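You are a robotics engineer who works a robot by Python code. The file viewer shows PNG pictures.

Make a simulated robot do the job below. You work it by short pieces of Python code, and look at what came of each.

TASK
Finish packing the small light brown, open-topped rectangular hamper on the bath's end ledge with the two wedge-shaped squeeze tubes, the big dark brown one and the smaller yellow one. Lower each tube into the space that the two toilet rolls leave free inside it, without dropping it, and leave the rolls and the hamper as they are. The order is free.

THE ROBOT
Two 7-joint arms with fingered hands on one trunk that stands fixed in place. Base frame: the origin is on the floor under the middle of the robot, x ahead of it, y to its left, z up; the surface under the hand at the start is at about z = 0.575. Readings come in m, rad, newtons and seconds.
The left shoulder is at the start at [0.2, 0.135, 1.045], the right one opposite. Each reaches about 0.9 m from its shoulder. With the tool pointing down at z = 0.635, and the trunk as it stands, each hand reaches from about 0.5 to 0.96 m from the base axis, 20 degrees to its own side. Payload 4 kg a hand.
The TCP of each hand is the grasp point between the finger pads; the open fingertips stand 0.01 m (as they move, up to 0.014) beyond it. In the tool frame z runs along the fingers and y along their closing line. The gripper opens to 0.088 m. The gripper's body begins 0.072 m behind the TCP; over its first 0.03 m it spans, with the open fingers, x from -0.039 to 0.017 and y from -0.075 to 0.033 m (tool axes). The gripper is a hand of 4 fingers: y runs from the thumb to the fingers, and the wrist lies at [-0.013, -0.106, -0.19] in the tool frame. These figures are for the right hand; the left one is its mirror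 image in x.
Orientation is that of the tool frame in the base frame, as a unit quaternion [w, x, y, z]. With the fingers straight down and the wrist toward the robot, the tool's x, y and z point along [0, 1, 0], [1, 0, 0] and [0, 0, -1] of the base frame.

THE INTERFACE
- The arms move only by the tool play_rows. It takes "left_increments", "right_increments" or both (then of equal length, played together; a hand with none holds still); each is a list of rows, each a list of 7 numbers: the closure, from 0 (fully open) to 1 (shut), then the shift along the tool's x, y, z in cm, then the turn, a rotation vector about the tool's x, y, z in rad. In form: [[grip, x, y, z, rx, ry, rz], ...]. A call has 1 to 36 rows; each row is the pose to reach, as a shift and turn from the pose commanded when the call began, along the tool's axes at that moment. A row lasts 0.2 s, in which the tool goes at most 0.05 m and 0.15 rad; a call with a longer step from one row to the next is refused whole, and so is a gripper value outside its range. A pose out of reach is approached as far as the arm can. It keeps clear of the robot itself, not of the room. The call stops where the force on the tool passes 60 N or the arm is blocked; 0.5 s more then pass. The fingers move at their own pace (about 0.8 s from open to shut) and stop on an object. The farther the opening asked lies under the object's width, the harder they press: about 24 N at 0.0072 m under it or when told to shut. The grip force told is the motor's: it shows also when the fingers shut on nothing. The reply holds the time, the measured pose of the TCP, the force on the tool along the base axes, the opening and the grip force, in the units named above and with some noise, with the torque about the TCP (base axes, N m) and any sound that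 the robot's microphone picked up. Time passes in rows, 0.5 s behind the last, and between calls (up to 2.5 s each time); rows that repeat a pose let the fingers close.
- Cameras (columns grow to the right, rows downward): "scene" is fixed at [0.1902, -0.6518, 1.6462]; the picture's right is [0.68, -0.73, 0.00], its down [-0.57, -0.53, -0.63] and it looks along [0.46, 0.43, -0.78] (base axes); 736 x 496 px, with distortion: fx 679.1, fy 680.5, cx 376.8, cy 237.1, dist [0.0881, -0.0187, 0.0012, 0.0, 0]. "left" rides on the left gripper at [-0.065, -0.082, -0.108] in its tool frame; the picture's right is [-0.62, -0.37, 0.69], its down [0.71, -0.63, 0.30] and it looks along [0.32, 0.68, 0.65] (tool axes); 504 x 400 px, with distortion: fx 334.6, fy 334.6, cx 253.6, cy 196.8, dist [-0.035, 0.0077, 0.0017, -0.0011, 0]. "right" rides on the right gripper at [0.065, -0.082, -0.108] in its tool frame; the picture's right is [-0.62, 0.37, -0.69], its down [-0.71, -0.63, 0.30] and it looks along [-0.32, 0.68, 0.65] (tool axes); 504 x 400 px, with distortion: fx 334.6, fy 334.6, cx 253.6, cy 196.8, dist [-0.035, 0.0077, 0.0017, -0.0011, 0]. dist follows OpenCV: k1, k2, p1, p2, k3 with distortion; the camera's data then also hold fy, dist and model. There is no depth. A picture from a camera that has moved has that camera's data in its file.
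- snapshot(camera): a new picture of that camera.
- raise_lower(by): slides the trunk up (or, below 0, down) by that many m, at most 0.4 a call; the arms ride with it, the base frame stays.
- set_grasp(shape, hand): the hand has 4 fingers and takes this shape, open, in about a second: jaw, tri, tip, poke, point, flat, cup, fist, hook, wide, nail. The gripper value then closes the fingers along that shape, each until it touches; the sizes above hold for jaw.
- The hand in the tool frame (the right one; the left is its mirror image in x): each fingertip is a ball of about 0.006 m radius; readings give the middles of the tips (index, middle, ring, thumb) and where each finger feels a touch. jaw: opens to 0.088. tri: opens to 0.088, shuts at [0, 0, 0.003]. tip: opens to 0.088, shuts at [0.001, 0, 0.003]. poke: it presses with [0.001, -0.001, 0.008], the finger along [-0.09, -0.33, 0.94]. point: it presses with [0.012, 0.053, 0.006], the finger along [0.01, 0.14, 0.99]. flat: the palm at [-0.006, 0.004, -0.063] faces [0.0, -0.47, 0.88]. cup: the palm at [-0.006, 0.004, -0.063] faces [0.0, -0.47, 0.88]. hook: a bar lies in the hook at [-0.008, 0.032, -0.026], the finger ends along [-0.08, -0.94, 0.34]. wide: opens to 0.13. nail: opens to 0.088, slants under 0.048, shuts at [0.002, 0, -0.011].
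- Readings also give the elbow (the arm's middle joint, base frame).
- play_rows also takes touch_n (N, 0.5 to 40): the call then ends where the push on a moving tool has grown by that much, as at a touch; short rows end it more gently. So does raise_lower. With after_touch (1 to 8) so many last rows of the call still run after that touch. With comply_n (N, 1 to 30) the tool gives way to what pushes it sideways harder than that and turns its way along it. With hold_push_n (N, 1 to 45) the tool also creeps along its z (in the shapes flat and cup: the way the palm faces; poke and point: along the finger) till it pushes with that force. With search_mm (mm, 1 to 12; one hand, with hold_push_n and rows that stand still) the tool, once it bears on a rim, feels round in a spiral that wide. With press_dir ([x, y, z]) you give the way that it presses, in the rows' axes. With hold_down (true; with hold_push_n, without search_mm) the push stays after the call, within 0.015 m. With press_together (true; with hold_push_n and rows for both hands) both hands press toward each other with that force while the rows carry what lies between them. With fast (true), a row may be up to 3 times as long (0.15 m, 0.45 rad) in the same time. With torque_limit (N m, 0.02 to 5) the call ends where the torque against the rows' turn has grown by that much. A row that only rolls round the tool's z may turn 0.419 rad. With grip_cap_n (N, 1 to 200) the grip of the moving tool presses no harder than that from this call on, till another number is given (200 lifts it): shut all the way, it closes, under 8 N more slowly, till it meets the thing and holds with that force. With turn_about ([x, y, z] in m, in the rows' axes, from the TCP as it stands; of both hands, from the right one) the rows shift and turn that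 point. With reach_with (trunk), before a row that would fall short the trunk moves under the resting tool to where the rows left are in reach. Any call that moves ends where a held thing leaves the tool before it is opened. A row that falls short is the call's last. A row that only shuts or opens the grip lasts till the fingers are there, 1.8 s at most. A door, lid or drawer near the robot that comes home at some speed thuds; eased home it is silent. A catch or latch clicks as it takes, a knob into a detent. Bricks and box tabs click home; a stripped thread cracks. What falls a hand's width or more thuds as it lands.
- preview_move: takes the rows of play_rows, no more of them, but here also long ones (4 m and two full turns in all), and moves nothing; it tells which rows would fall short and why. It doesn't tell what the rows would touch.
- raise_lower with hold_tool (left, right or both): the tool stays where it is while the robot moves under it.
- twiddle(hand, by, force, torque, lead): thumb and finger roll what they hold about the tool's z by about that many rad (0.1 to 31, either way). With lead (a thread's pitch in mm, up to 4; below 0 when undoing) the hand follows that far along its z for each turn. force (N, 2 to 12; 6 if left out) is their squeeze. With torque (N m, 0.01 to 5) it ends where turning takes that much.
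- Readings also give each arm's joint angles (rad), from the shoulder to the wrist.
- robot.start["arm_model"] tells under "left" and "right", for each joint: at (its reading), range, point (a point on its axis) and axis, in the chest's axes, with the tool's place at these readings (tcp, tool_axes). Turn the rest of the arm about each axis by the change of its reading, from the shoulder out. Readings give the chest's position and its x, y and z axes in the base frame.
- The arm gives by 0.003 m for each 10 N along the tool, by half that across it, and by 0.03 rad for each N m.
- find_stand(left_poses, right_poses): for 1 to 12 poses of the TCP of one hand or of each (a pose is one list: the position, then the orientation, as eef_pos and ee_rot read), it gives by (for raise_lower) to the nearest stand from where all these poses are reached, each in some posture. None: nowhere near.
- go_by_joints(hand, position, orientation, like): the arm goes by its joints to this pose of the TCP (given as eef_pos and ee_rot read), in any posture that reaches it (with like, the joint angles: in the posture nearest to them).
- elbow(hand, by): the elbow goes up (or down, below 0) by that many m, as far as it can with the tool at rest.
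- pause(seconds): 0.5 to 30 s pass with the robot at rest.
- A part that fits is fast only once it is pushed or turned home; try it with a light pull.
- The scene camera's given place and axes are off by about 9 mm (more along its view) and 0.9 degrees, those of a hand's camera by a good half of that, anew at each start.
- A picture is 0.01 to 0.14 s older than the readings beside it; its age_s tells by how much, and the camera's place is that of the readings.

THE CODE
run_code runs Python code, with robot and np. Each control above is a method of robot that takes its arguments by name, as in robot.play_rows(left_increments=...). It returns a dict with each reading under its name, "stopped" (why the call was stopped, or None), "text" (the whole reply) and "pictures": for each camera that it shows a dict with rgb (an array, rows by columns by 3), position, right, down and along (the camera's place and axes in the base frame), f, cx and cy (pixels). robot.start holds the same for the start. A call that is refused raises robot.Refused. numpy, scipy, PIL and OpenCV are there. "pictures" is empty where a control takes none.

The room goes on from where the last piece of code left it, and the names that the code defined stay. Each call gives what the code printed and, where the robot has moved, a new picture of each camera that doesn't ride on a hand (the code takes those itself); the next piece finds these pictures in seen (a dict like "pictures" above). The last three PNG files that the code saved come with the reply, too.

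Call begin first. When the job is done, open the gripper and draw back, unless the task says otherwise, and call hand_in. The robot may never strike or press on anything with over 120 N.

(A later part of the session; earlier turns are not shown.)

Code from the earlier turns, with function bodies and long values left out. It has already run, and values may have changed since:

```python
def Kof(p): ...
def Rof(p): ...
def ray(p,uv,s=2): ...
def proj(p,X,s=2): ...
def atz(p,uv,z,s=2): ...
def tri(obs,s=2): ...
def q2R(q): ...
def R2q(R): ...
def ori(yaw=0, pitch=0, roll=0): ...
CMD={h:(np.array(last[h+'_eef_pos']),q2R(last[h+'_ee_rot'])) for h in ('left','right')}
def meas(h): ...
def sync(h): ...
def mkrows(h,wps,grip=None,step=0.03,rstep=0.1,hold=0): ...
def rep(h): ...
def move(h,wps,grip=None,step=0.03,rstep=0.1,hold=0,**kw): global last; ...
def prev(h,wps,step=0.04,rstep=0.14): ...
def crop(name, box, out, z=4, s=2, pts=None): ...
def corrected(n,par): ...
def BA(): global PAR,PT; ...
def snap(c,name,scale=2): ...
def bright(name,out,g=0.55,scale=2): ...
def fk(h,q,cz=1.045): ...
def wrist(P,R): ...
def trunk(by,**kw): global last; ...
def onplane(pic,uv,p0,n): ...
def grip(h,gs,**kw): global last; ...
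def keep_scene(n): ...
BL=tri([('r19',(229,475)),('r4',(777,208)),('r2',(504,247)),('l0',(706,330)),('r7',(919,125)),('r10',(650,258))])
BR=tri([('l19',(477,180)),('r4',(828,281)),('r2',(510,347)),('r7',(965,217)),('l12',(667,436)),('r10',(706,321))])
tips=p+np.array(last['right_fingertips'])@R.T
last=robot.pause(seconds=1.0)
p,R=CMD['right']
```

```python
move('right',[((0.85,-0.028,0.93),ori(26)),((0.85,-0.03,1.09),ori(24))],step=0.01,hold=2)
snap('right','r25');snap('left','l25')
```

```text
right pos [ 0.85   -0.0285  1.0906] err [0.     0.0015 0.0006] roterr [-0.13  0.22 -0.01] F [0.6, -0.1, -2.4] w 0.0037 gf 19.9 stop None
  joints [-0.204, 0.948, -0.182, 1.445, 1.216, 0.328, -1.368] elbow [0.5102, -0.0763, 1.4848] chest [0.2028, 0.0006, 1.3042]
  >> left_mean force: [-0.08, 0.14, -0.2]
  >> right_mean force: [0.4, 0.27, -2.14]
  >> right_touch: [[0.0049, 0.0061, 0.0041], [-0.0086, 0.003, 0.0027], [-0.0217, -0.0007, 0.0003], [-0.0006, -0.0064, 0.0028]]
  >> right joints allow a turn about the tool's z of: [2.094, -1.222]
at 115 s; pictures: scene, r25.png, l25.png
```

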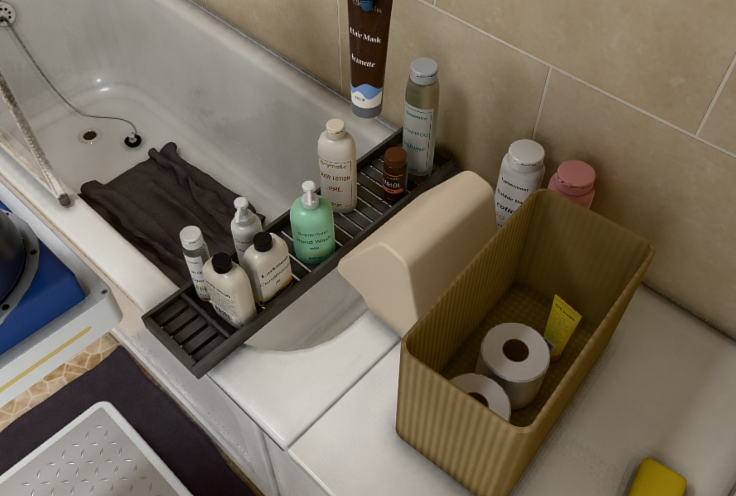

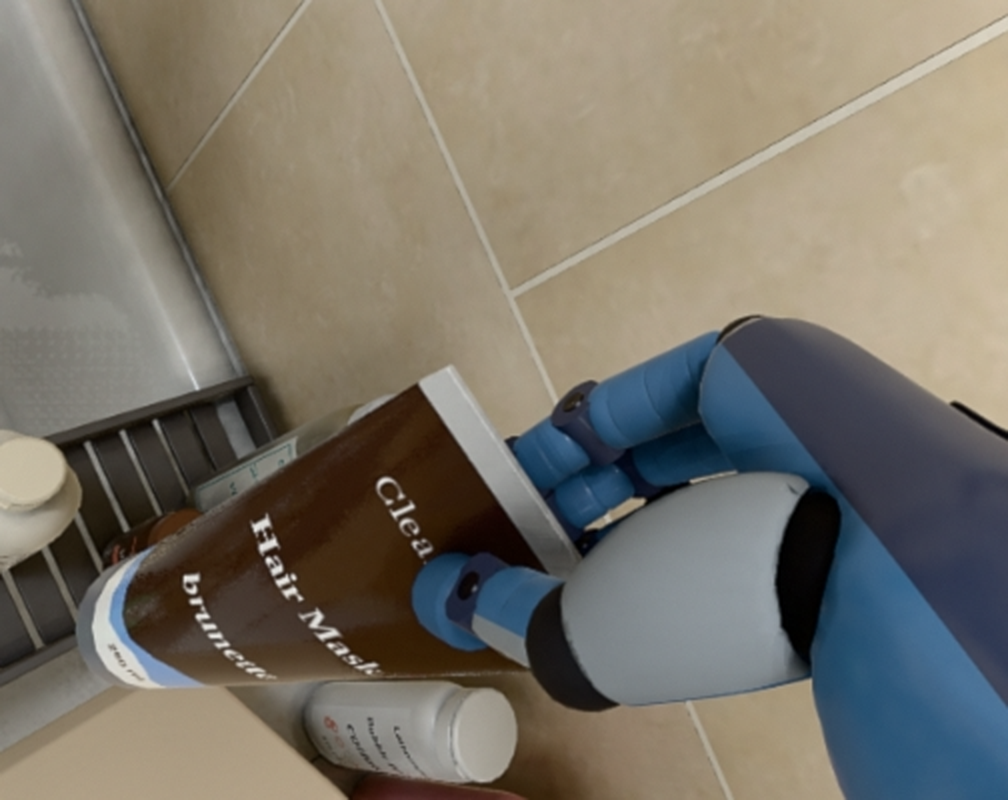

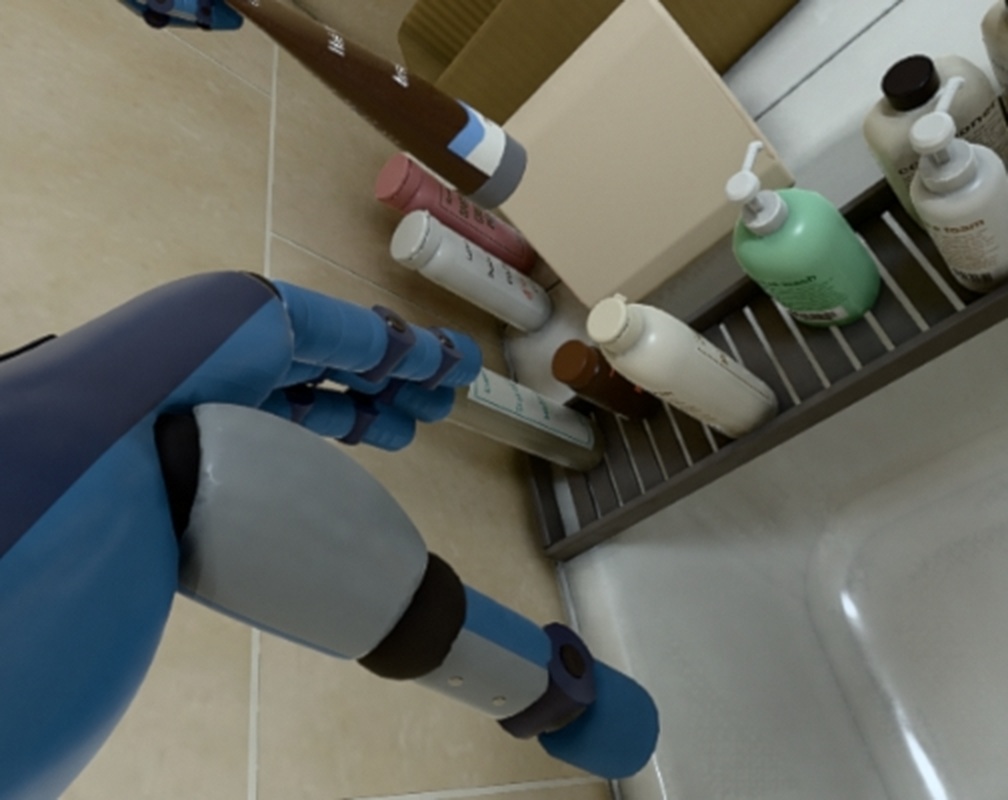

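```python
keep_scene('s25')
p,R=meas('right')
X,e=tri([('s25',(733,214)),('l25',(505,177))]);print(X,e,R.T@(X-p))
assert X[2]>0.868
move('right',[((0.87,-0.25,1.09),ori(5)),((0.888,-0.388,1.09),ori(-8))],step=0.012,hold=2)
sync('left')
move('left',[((0.78,0.25,1.25),ori(-80,5)),((0.78,0.0,1.40),ori(-85,8))],hold=1)
snap('right','r26');snap('left','l26')
```

```text
[ 0.8437 -0.0279  0.896 ] [0.0017 0.0017] [ 0.0032 -0.0046  0.1946]
right pos [ 0.8863 -0.3881  1.0919] err [-0.0017 -0.0001  0.0019] roterr [-0.39  0.27 -0.19] F [0.5, -0.6, -1.9] w 0.0038 gf 20.2 stop None
  joints [0.18, 1.18, -0.506, 1.019, 1.134, 0.564, -0.96] elbow [0.5381, -0.2167, 1.4123] chest [0.2025, -0.0001, 1.3033]
  >> left_mean force: [0.06, -0.25, -0.11]
  >> right_mean force: [0.23, -0.2, -2.09]
  >> right_touch: [[0.0055, 0.0057, 0.0026], [-0.0064, 0.0035, 0.0037], [-0.023, 0.0002, 0.0013], [-0.0016, -0.0063, 0.0028]]
  >> right joints allow a turn about the tool's z of: [1.222, -0.698]
left pos [ 0.7787 -0.0001  1.3999] err [-0.0013 -0.0001 -0.0001] roterr [ 0.31 -0.08  0.29] F [0.0, 0.4, 0.0] w 0.0876 gf 0.0 stop None
  joints [0.251, 0.724, 0.553, 0.972, 0.41, 1.335, -1.395] elbow [0.4585, 0.182, 1.5563] chest [0.2025, -0.0005, 1.3033]
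  >> right_touch: [[0.0053, 0.0047, 0.0028], [-0.0072, 0.0027, 0.0041], [-0.0217, -0.0007, 0.0008], [0.0004, -0.0058, 0.0023]]
  >> left joints allow a turn about the tool's z of: [0.349, -3.142]
at 126 s; pictures: scene, r26.png, l26.png
```

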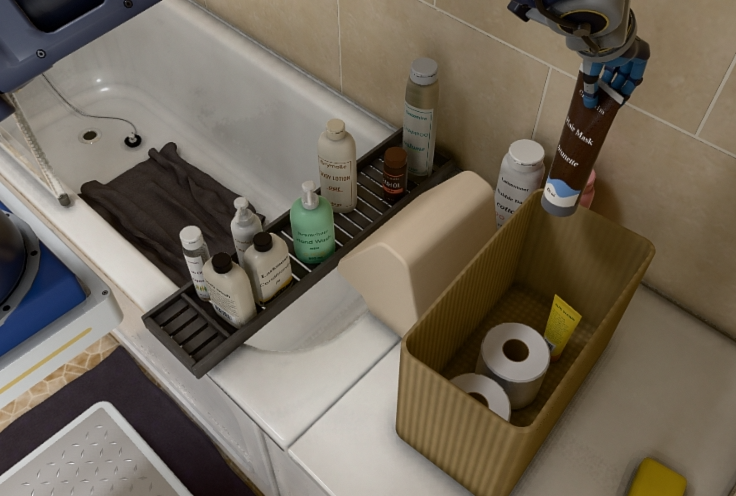

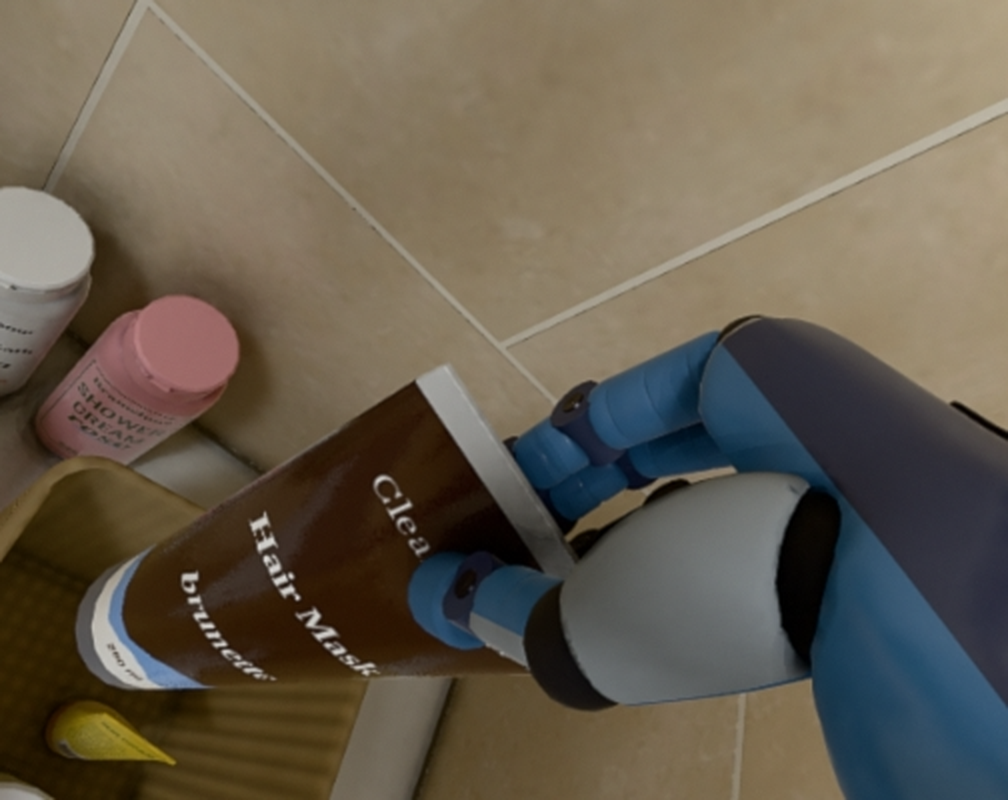

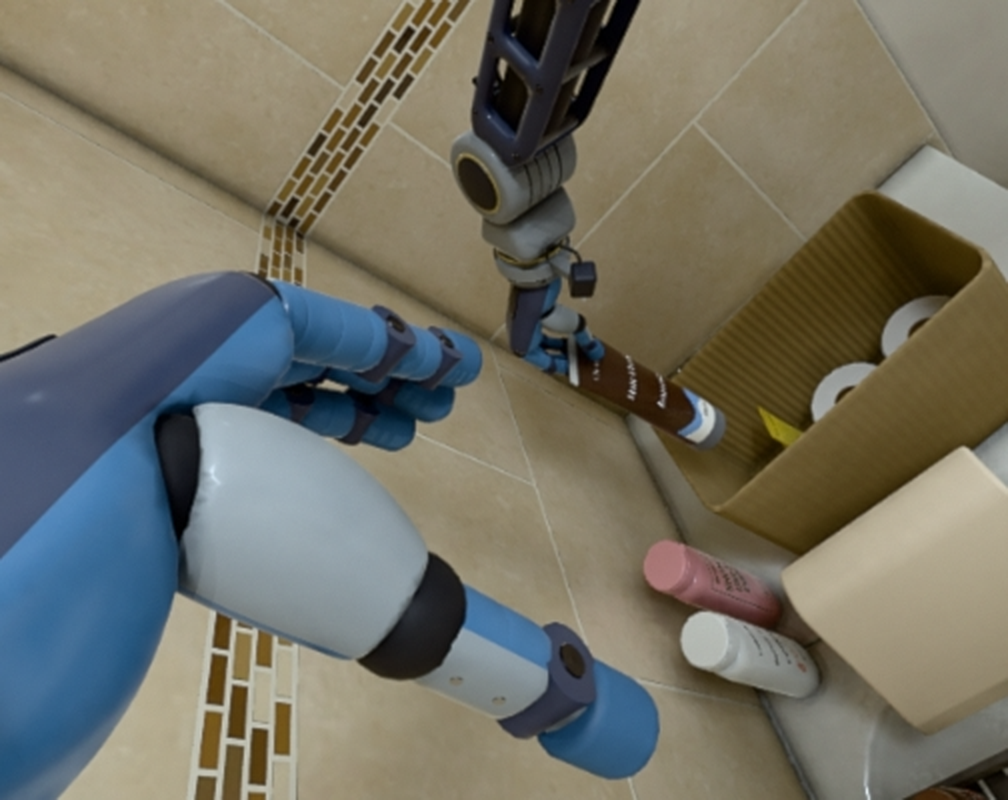

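```python
keep_scene('s26')
p,R=meas('right')
X,e=tri([('s26',(1120,412)),('l26',(712,428))]);print(X,e,R.T@(X-p))
trunk(-0.14)
snap('right','r27');snap('left','l27')
```

```text
[ 0.8785 -0.3887  0.8946] [0.0031 0.0031] [ 0.0001 -0.007   0.1972]
dz -0.13639999999999985
right pos [ 0.8863 -0.3879  0.9512] err [-0.0017  0.0001 -0.0024] roterr [-0.39  0.27 -0.19] F [0.1, 0.6, -2.5] w 0.0036 gf 20.1 stop None
  joints [0.18, 1.185, -0.51, 1.019, 1.145, 0.564, -0.967] elbow [0.5346, -0.2146, 1.2727] chest [0.2026, 0.0005, 1.1669]
  >> right_touch: [[0.005, 0.0044, 0.0036], [-0.0065, 0.0026, 0.0036], [-0.0219, -0.0015, 0.0003], [-0.0002, -0.0059, 0.0032]]
left [0.7788, 0.0009, 1.2606] [0.3, -0.5, 0.4]
at 128 s; pictures: scene, r27.png, l27.png
```

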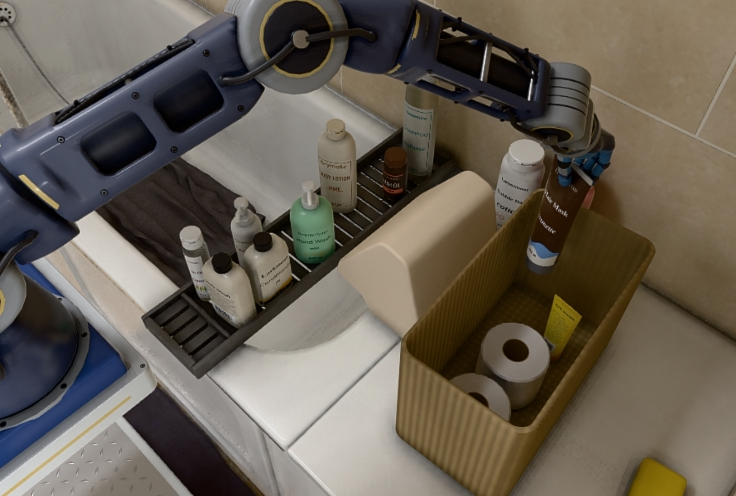

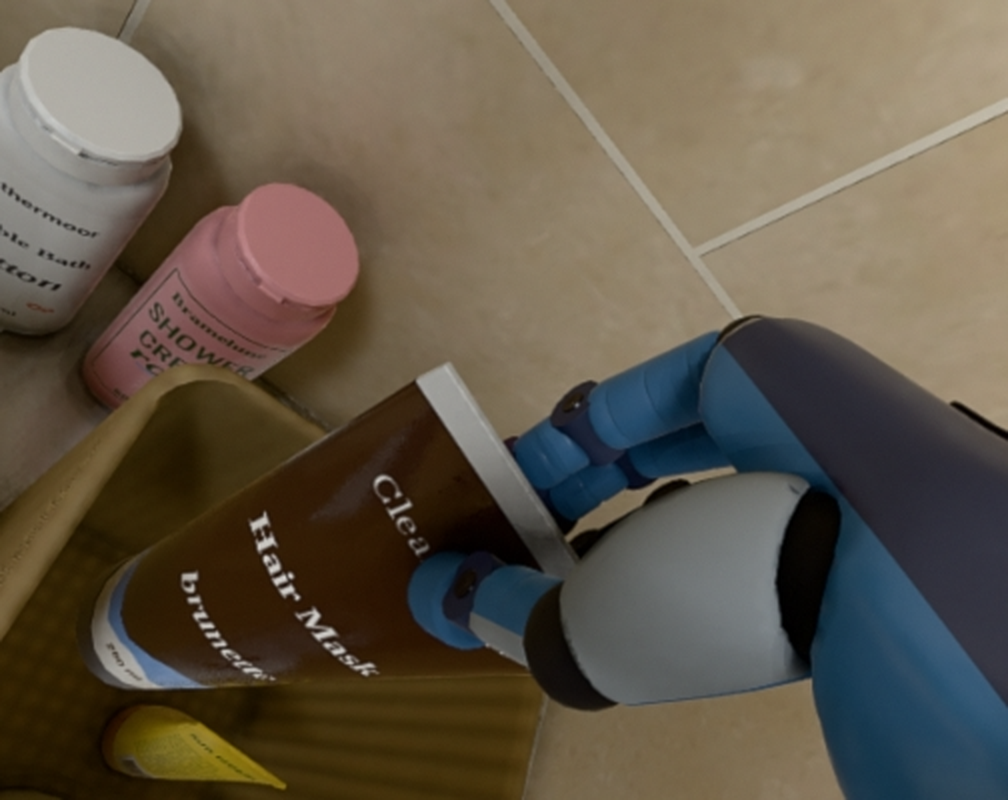

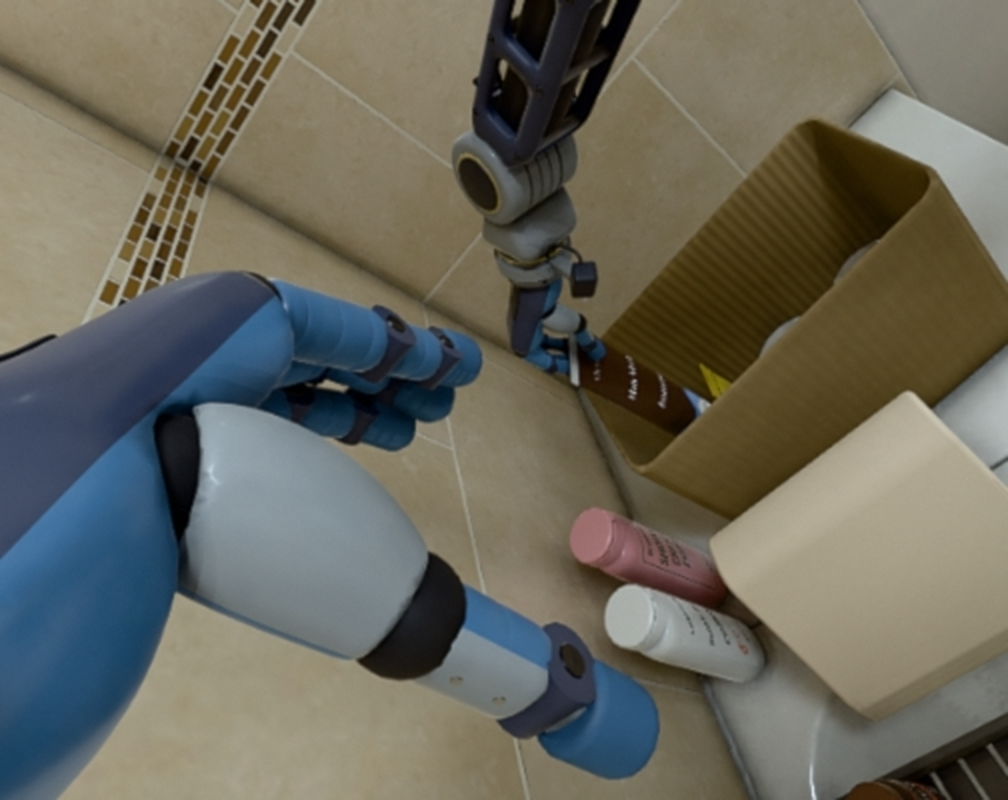

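```python
p,R=CMD['right']
move('right',[(p+[0,0.001,0],ori(-6,1.6))],rstep=0.012,hold=2)
trunk(-0.075,touch_n=3)
snap('right','r28')
trunk(-0.06,touch_n=3)
snap('right','r29');snap('left','l29')
```

```text
right pos [ 0.8856 -0.3865  0.9512] err [-0.0024  0.0005 -0.0024] roterr [ 0.01  0.06 -0.16] F [0.2, 0.3, -2.6] w 0.0036 gf 20.0 stop None
  joints [0.209, 1.166, -0.442, 1.052, 1.189, 0.531, -1.086] elbow [0.5354, -0.2246, 1.2796] chest [0.2026, 0.0005, 1.1668]
  >> left_mean force: [-0.31, 0.34, -0.31]
  >> right_mean force: [0.17, 0.07, -2.38]
  >> right_touch: [[0.0055, 0.0055, 0.0032], [-0.0077, 0.0034, 0.0043], [-0.0221, -0.0015, -0.0003], [-0.0003, -0.0056, 0.0041]]
  >> right joints allow a turn about the tool's z of: [1.396, -0.698]
dz -0.07550000000000012
right pos [ 0.886  -0.3866  0.8764] err [-0.002   0.0004 -0.0017] roterr [ 0.01  0.06 -0.16] F [0.2, 0.1, -2.3] w 0.0036 gf 20.5 stop None
  joints [0.204, 1.166, -0.457, 1.051, 1.199, 0.539, -1.087] elbow [0.5321, -0.2209, 1.2023] chest [0.2016, 0.0005, 1.0913]
  >> right_touch: [[0.005, 0.0051, 0.0035], [-0.0069, 0.003, 0.0047], [-0.0223, -0.0011, 0.0], [0.0004, -0.0063, 0.0021]]
left [0.7793, -0.0003, 1.1844] [-0.3, 0.0, 0.3]
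dz -0.06010000000000004
right pos [ 0.8856 -0.3862  0.8166] err [-0.0024  0.0008 -0.0014] roterr [ 0.01  0.06 -0.16] F [0.9, -0.3, -2.4] w 0.0038 gf 20.3 stop None
  joints [0.204, 1.164, -0.457, 1.049, 1.196, 0.541, -1.084] elbow [0.5343, -0.2209, 1.1422] chest [0.2015, -0.0, 1.0312]
  >> right_touch: [[0.0045, 0.005, 0.0031], [-0.0091, 0.0032, 0.003], [-0.0233, -0.0001, -0.0003], [-0.0016, -0.0072, 0.0026]]
left [0.7779, -0.0005, 1.1248] [0.6, 0.9, 0.2]
at 139 s; pictures: scene, r28.png, r29.png, l29.png
```

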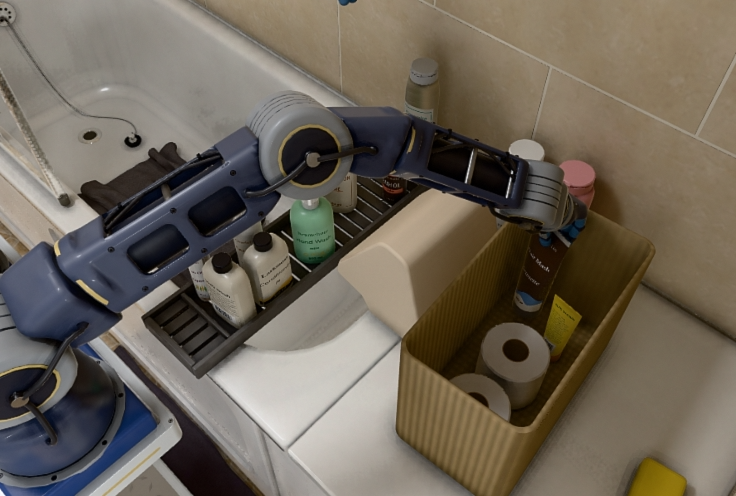

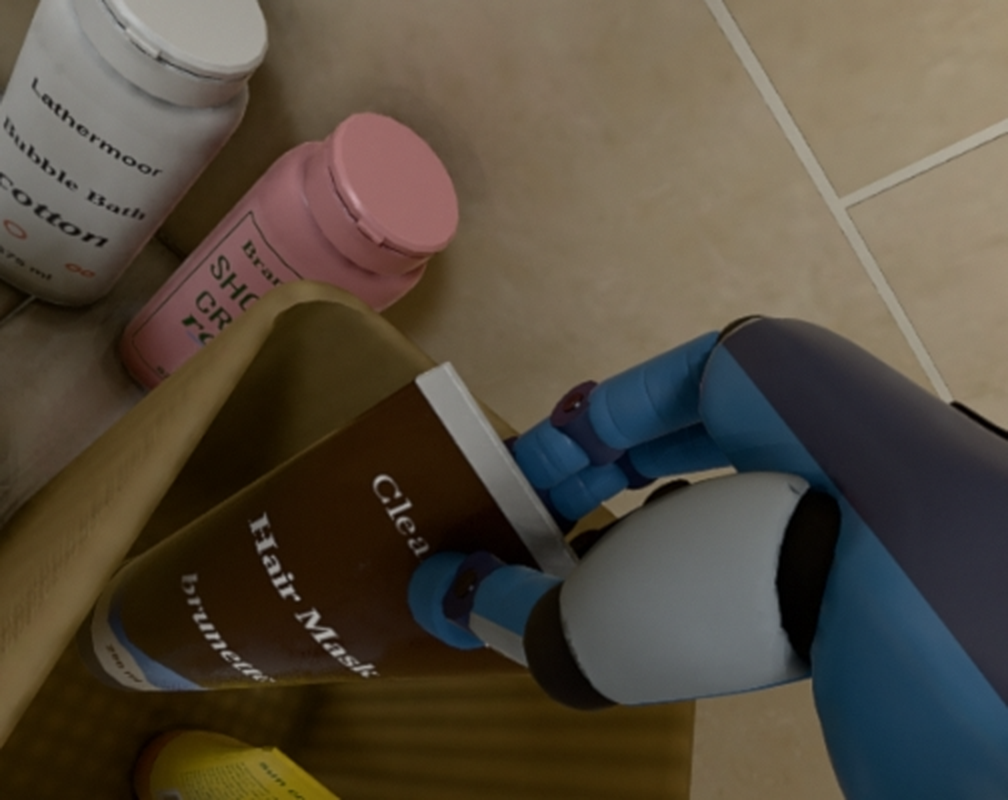

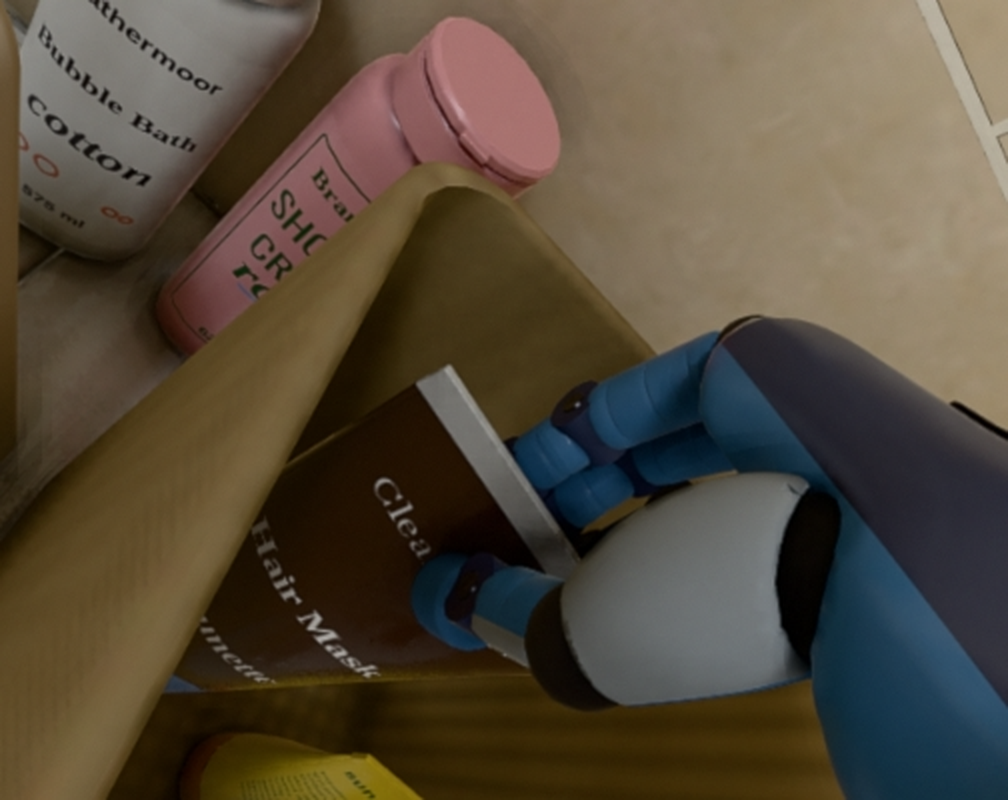

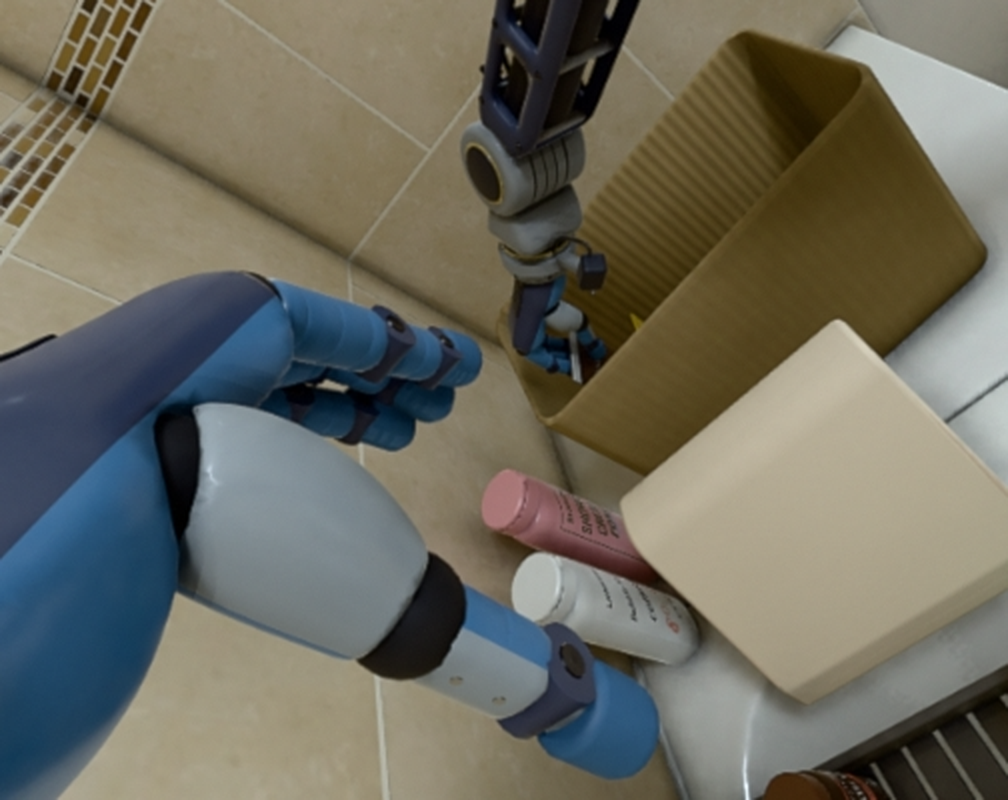

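```python
p,R=CMD['right']
move('right',[(p+[0,0,-0.045],None)],step=0.002,touch_n=2.8)
last=robot.pause(seconds=1.0); rep('right')
snap('right','r30');snap('left','l30')
```

```text
right pos [ 0.8856 -0.3868  0.7823] err [-0.0024  0.0002  0.0093] roterr [ 0.01  0.06 -0.32] F [-1.2, 0.1, -0.6] w 0.0038 gf 19.8 stop stopped in row 19 (right hand): the force on the tool changed by as much as was asked; the commanded pose now lies on the row's line, as far along as the tool got
  joints [0.229, 1.22, -0.408, 1.031, 1.22, 0.494, -1.133] elbow [0.539, -0.2301, 1.1208] chest [0.2015, -0.0, 1.0311]
  >> right_touch: [[0.005, 0.0053, 0.0035], [-0.0092, 0.0033, 0.0032], [-0.0229, -0.0001, -0.0006], [-0.002, -0.006, 0.0028]]
  >> right joints allow a turn about the tool's z of: [1.396, -0.698]
  >> stopped in row 19 (right hand): the force on the tool changed by as much as was asked; the commanded pose now lies on the row's line, as far along as the tool got
  (synced)
right pos [ 0.8856 -0.3869  0.7824] err [ 0.     -0.0001  0.0001] roterr [0. 0. 0.] F [-0.9, 0.1, -0.9] w 0.0038 gf 20.3 stop None
  joints [0.229, 1.22, -0.407, 1.031, 1.22, 0.492, -1.133] elbow [0.539, -0.2301, 1.1208] chest [0.2015, -0.0, 1.0312]
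  >> left_mean force: [0.11, 0.43, 0.0]
  >> right_mean force: [-0.08, 0.12, -1.06]
  >> right_touch: [[0.0045, 0.0055, 0.0034], [-0.0094, 0.0029, 0.0026], [-0.0231, 0.0008, -0.0001], [-0.0005, -0.0056, 0.0033]]
at 144 s; pictures: scene, r30.png, l30.png
```

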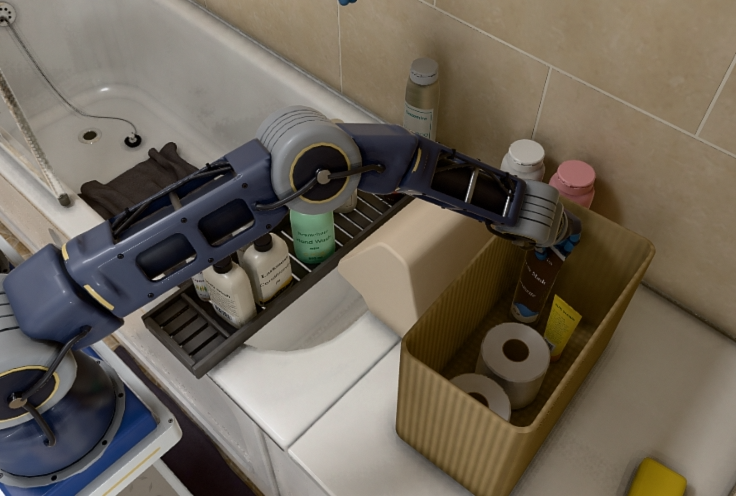

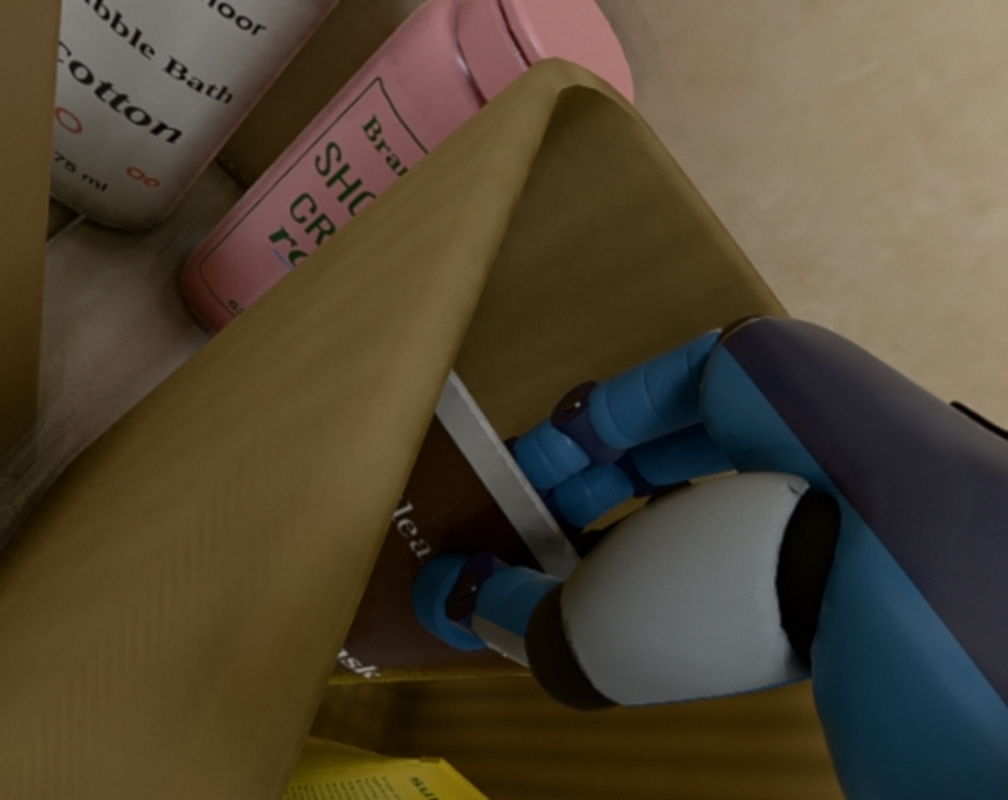

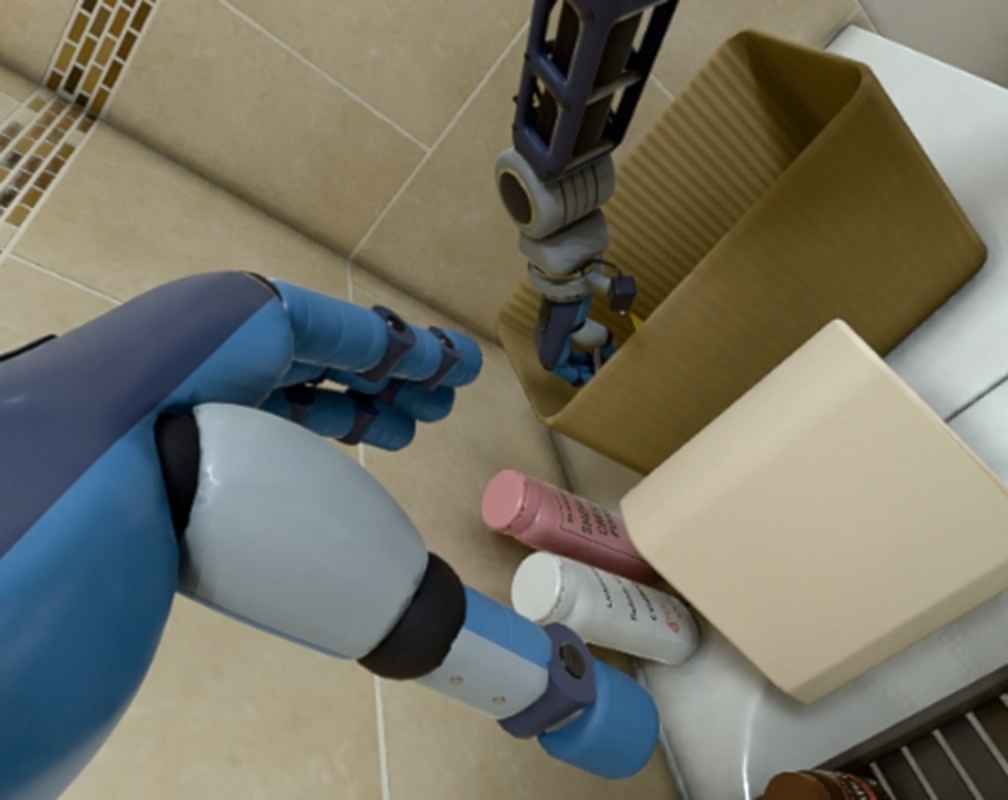

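```python
p,R=CMD['right']
move('right',[(p+[0,0,-0.0008],None)],hold=4)
fz=last['right_mean force'][2]
if fz>-0.5:
    grip('right',[1,1],grip_cap_n=8)
    grip('right',[1,1],grip_cap_n=3)
    grip('right',[0.96,0.92,0.89,0.86,0.83,0.8,0.76,0.72,0.70,0.70,0.70])
snap('right','r31')
```

```text
right pos [ 0.8856 -0.3869  0.7824] err [ 0.     -0.0001  0.0009] roterr [0. 0. 0.] F [-0.9, 0.4, -1.6] w 0.0038 gf 19.8 stop None
  joints [0.229, 1.22, -0.407, 1.031, 1.22, 0.492, -1.133] elbow [0.539, -0.2301, 1.1208] chest [0.2015, -0.0, 1.0312]
  >> left_mean force: [0.23, -0.11, 0.22]
  >> right_mean force: [0.0, -0.22, -1.56]
  >> right_touch: [[0.0049, 0.0051, 0.0029], [-0.009, 0.0039, 0.0032], [-0.0241, 0.0002, 0.0001], [-0.0007, -0.0058, 0.0024]]
  >> right joints allow a turn about the tool's z of: [1.396, -0.698]
at 145 s; pictures: scene, r31.png
```

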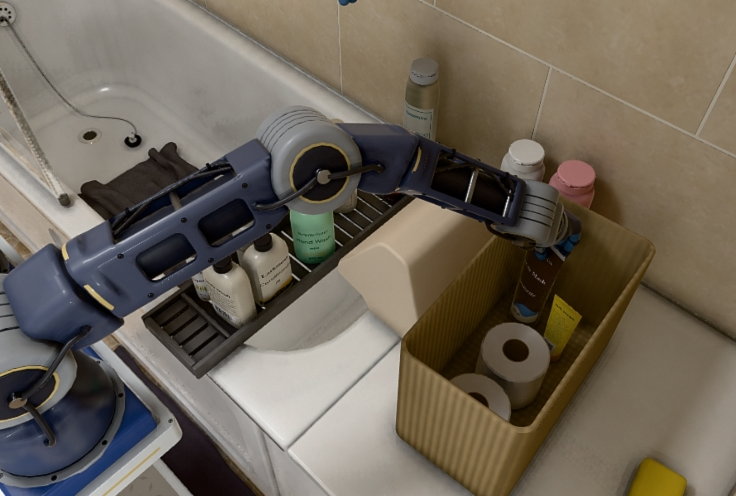

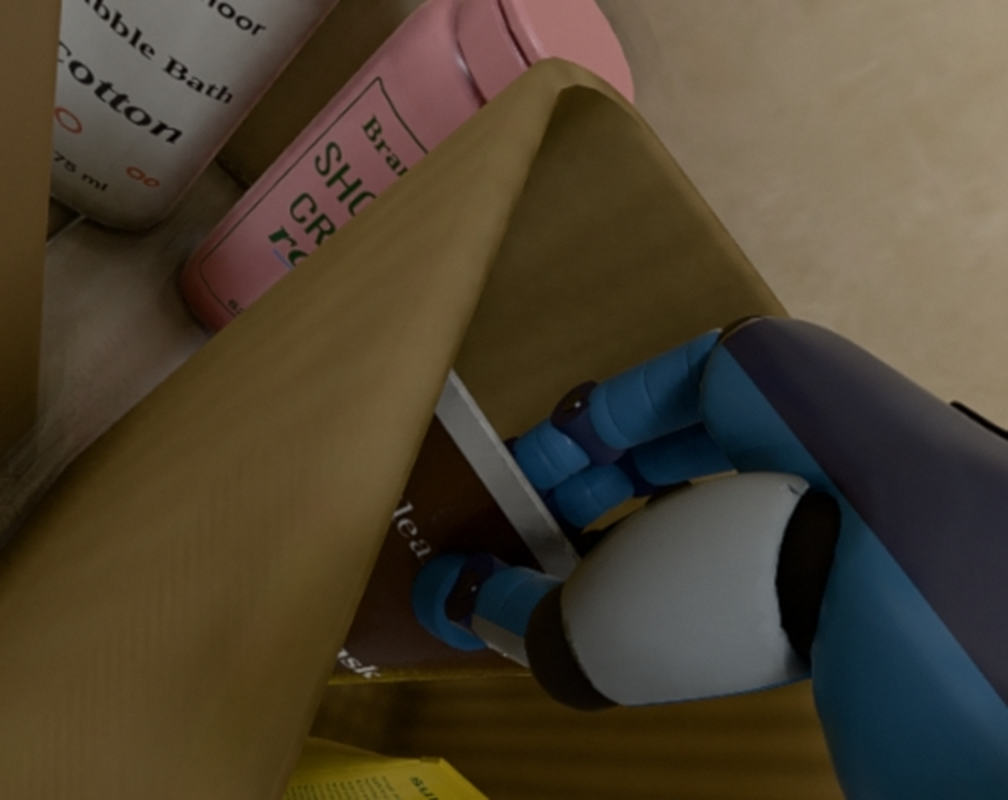

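```python
p,R=CMD['right']
move('right',[(p+[0,0,-0.0015],None)],hold=5)
fz=last['right_mean force'][2]
if fz>-0.5:
    grip('right',[1,1],grip_cap_n=8)
    grip('right',[1,1],grip_cap_n=3)
    grip('right',[0.96,0.92,0.89,0.86,0.83,0.8,0.76,0.72,0.70,0.70,0.70])
snap('right','r32')
```

```text
right pos [ 0.8857 -0.3865  0.782 ] err [0.0001 0.0003 0.002 ] roterr [0. 0. 0.] F [-0.5, 0.2, 1.6] w 0.0038 gf 19.7 stop None
  joints [0.229, 1.22, -0.407, 1.031, 1.222, 0.49, -1.134] elbow [0.539, -0.2301, 1.1208] chest [0.2014, 0.0001, 1.0312]
  >> left_mean force: [-0.18, -0.08, -0.05]
  >> right_mean force: [-0.4, 0.28, 2.23]
  >> right_touch: [[0.0048, 0.0051, 0.0033], [-0.0088, 0.0028, 0.0027], [-0.0231, 0.0003, -0.001], [-0.0008, -0.0063, 0.0031]]
  >> right joints allow a turn about the tool's z of: [1.396, -0.698]
right pos [ 0.8857 -0.3866  0.782 ] err [0.0001 0.0002 0.002 ] roterr [0. 0. 0.] F [0.0, 0.2, 3.7] w 0.0044 gf 8.9 stop None
  joints [0.229, 1.22, -0.407, 1.031, 1.22, 0.49, -1.133] elbow [0.539, -0.2301, 1.1208] chest [0.2014, 0.0001, 1.0312]
  >> left_mean force: [0.06, -0.23, 0.02]
  >> right_mean force: [0.1, 0.12, 2.76]
  >> right_touch: [[0.0059, 0.0048, 0.0037], [-0.0092, 0.0031, 0.0037], [-0.0229, -0.0004, 0.0012], [-0.0007, -0.0065, 0.0027]]
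  >> right joints allow a turn about the tool's z of: [1.396, -0.698]
[[0.005, 0.0075, 0.0028], [-0.0095, 0.0059, 0.0034], [-0.0232, 0.0039, -0.0007], [0.0, -0.0099, 0.0024]]
right pos [ 0.8858 -0.3865  0.7821] err [0.0002 0.0003 0.0021] roterr [0. 0. 0.] F [1.1, 0.9, 2.0] w 0.005 gf 3.5 stop None
  joints [0.229, 1.22, -0.407, 1.031, 1.22, 0.492, -1.133] elbow [0.539, -0.2301, 1.1208] chest [0.2014, 0.0001, 1.0312]
  >> left_mean force: [-0.1, 0.1, 0.08]
  >> right_mean force: [0.22, 0.52, 3.18]
  >> right_touch: [[0.0054, 0.0032, 0.0033], [-0.0095, 0.0014, 0.0046], [-0.023, -0.0009, 0.0011], [-0.0012, -0.0067, 0.0037]]
  >> right joints allow a turn about the tool's z of: [1.396, -0.698]
[[0.005, 0.0075, 0.0028], [-0.0105, 0.0058, 0.0037], [-0.0232, 0.0039, -0.0007], [0.0006, -0.0107, 0.0024]]
right pos [ 0.8854 -0.3867  0.7828] err [-0.0002  0.0001  0.0028] roterr [0. 0. 0.] F [-1.0, 1.2, 0.8] w 0.0254 gf 0.0 stop None
  joints [0.229, 1.218, -0.407, 1.033, 1.22, 0.492, -1.134] elbow [0.5356, -0.2282, 1.1238] chest [0.2015, -0.0, 1.0312]
  >> left_mean force: [0.03, -0.02, 0.02]
  >> right_mean force: [0.05, 0.1, 0.18]
  >> right joints allow a turn about the tool's z of: [1.396, -0.698]
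[[0.0058, 0.0202, 0.0038], [-0.0108, 0.0192, 0.004], [-0.0231, 0.0198, -0.0004], [0.0001, -0.0191, 0.0014]]
at 152 s; pictures: scene, r32.png
```

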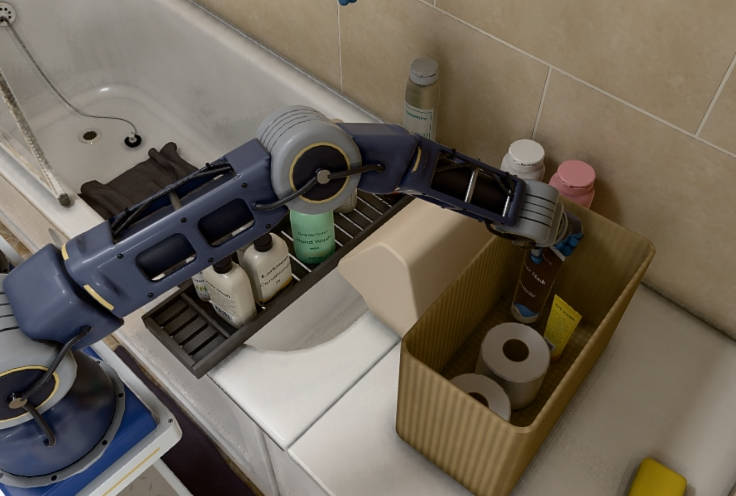

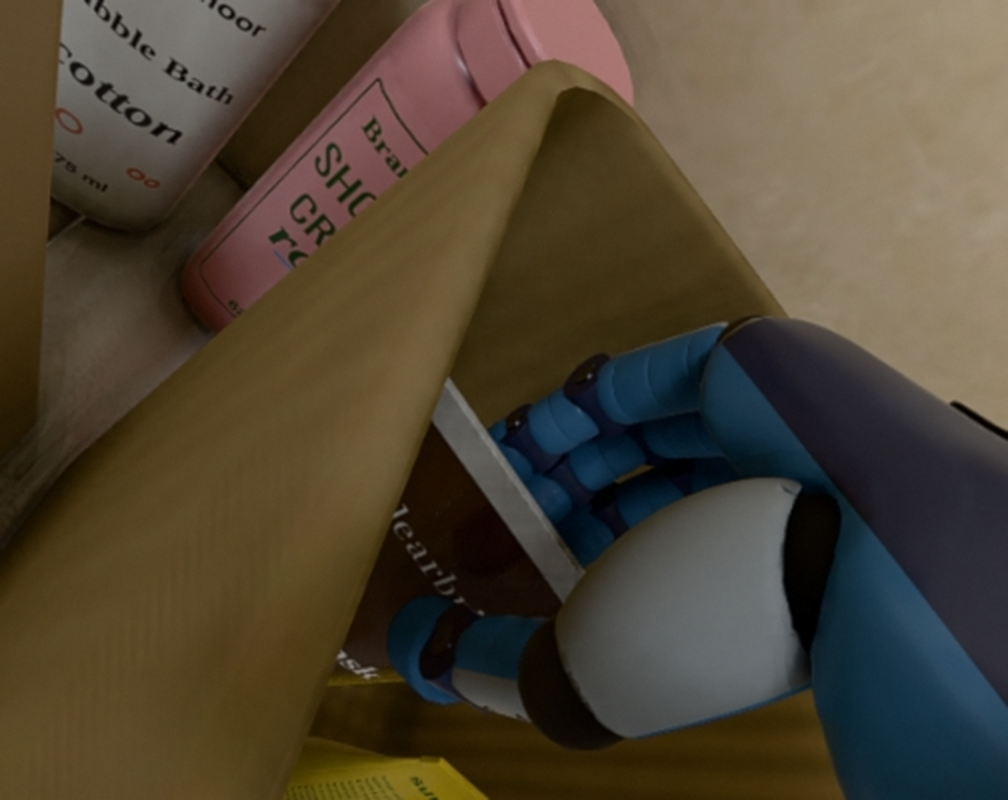

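```python
trunk(0.06,touch_n=4)
trunk(0.16)
sync('right');sync('left')
move('left',[((0.66,0.2,1.3),ori(-40,0))])
move('right',[((0.76,-0.47,1.06),ori(12,-25))],grip=0.0,hold=3)
snap('right','r33');bright('r33','c0.png',g=0.65)
```

```text
dz 0.05590000000000006
right pos [ 0.8853 -0.386   0.8417] err [-0.0003  0.0008  0.0058] roterr [0. 0. 0.] F [-1.1, -0.2, 0.9] w 0.0254 gf 0.1 stop None
  joints [0.227, 1.213, -0.408, 1.038, 1.22, 0.494, -1.134] elbow [0.5385, -0.227, 1.1847] chest [0.202, -0.0007, 1.0871]
left [0.7801, -0.0014, 1.1836] [0.1, 0.1, 0.8]
dz 0.16200000000000014
right pos [ 0.8857 -0.3862  1.0023] err [0.0001 0.0006 0.0044] roterr [0. 0. 0.] F [-1.1, -0.1, 0.5] w 0.0254 gf 0.0 stop None
  joints [0.227, 1.215, -0.41, 1.038, 1.227, 0.494, -1.14] elbow [0.5342, -0.2275, 1.3426] chest [0.2021, 0.0007, 1.2491]
left [0.7788, -0.0001, 1.3436] [-0.3, 0.1, 0.2]
left pos [0.6605 0.1997 1.2988] err [ 0.0005 -0.0003 -0.0012] roterr [ 0.05 -0.1   0.16] F [-0.5, -0.5, -0.3] w 0.0876 gf 0.0 stop None
  joints [0.667, 0.204, 0.36, 1.827, 0.639, 0.86, -1.386] elbow [0.2913, 0.1901, 1.5935] chest [0.2018, 0.0007, 1.2492]
  >> left joints allow a turn about the tool's z of: [2.094, -0.698]
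right pos [ 0.7594 -0.4695  1.0605] err [-0.0006  0.0005  0.0005] roterr [-0.12  0.12  0.24] F [0.8, -0.5, -0.2] w 0.0867 gf 0.0 stop None
  joints [0.342, 1.187, -0.609, 0.86, 0.794, 1.129, -1.11] elbow [0.5189, -0.2723, 1.3556] chest [0.2017, 0.0007, 1.2492]
  >> left_mean force: [-0.15, -0.06, 0.08]
  >> right_mean force: [0.04, -0.09, 0.13]
  >> right joints allow a turn about the tool's z of: [1.92, -0.349]
at 163 s; pictures: scene, r33.png, c0.png
```

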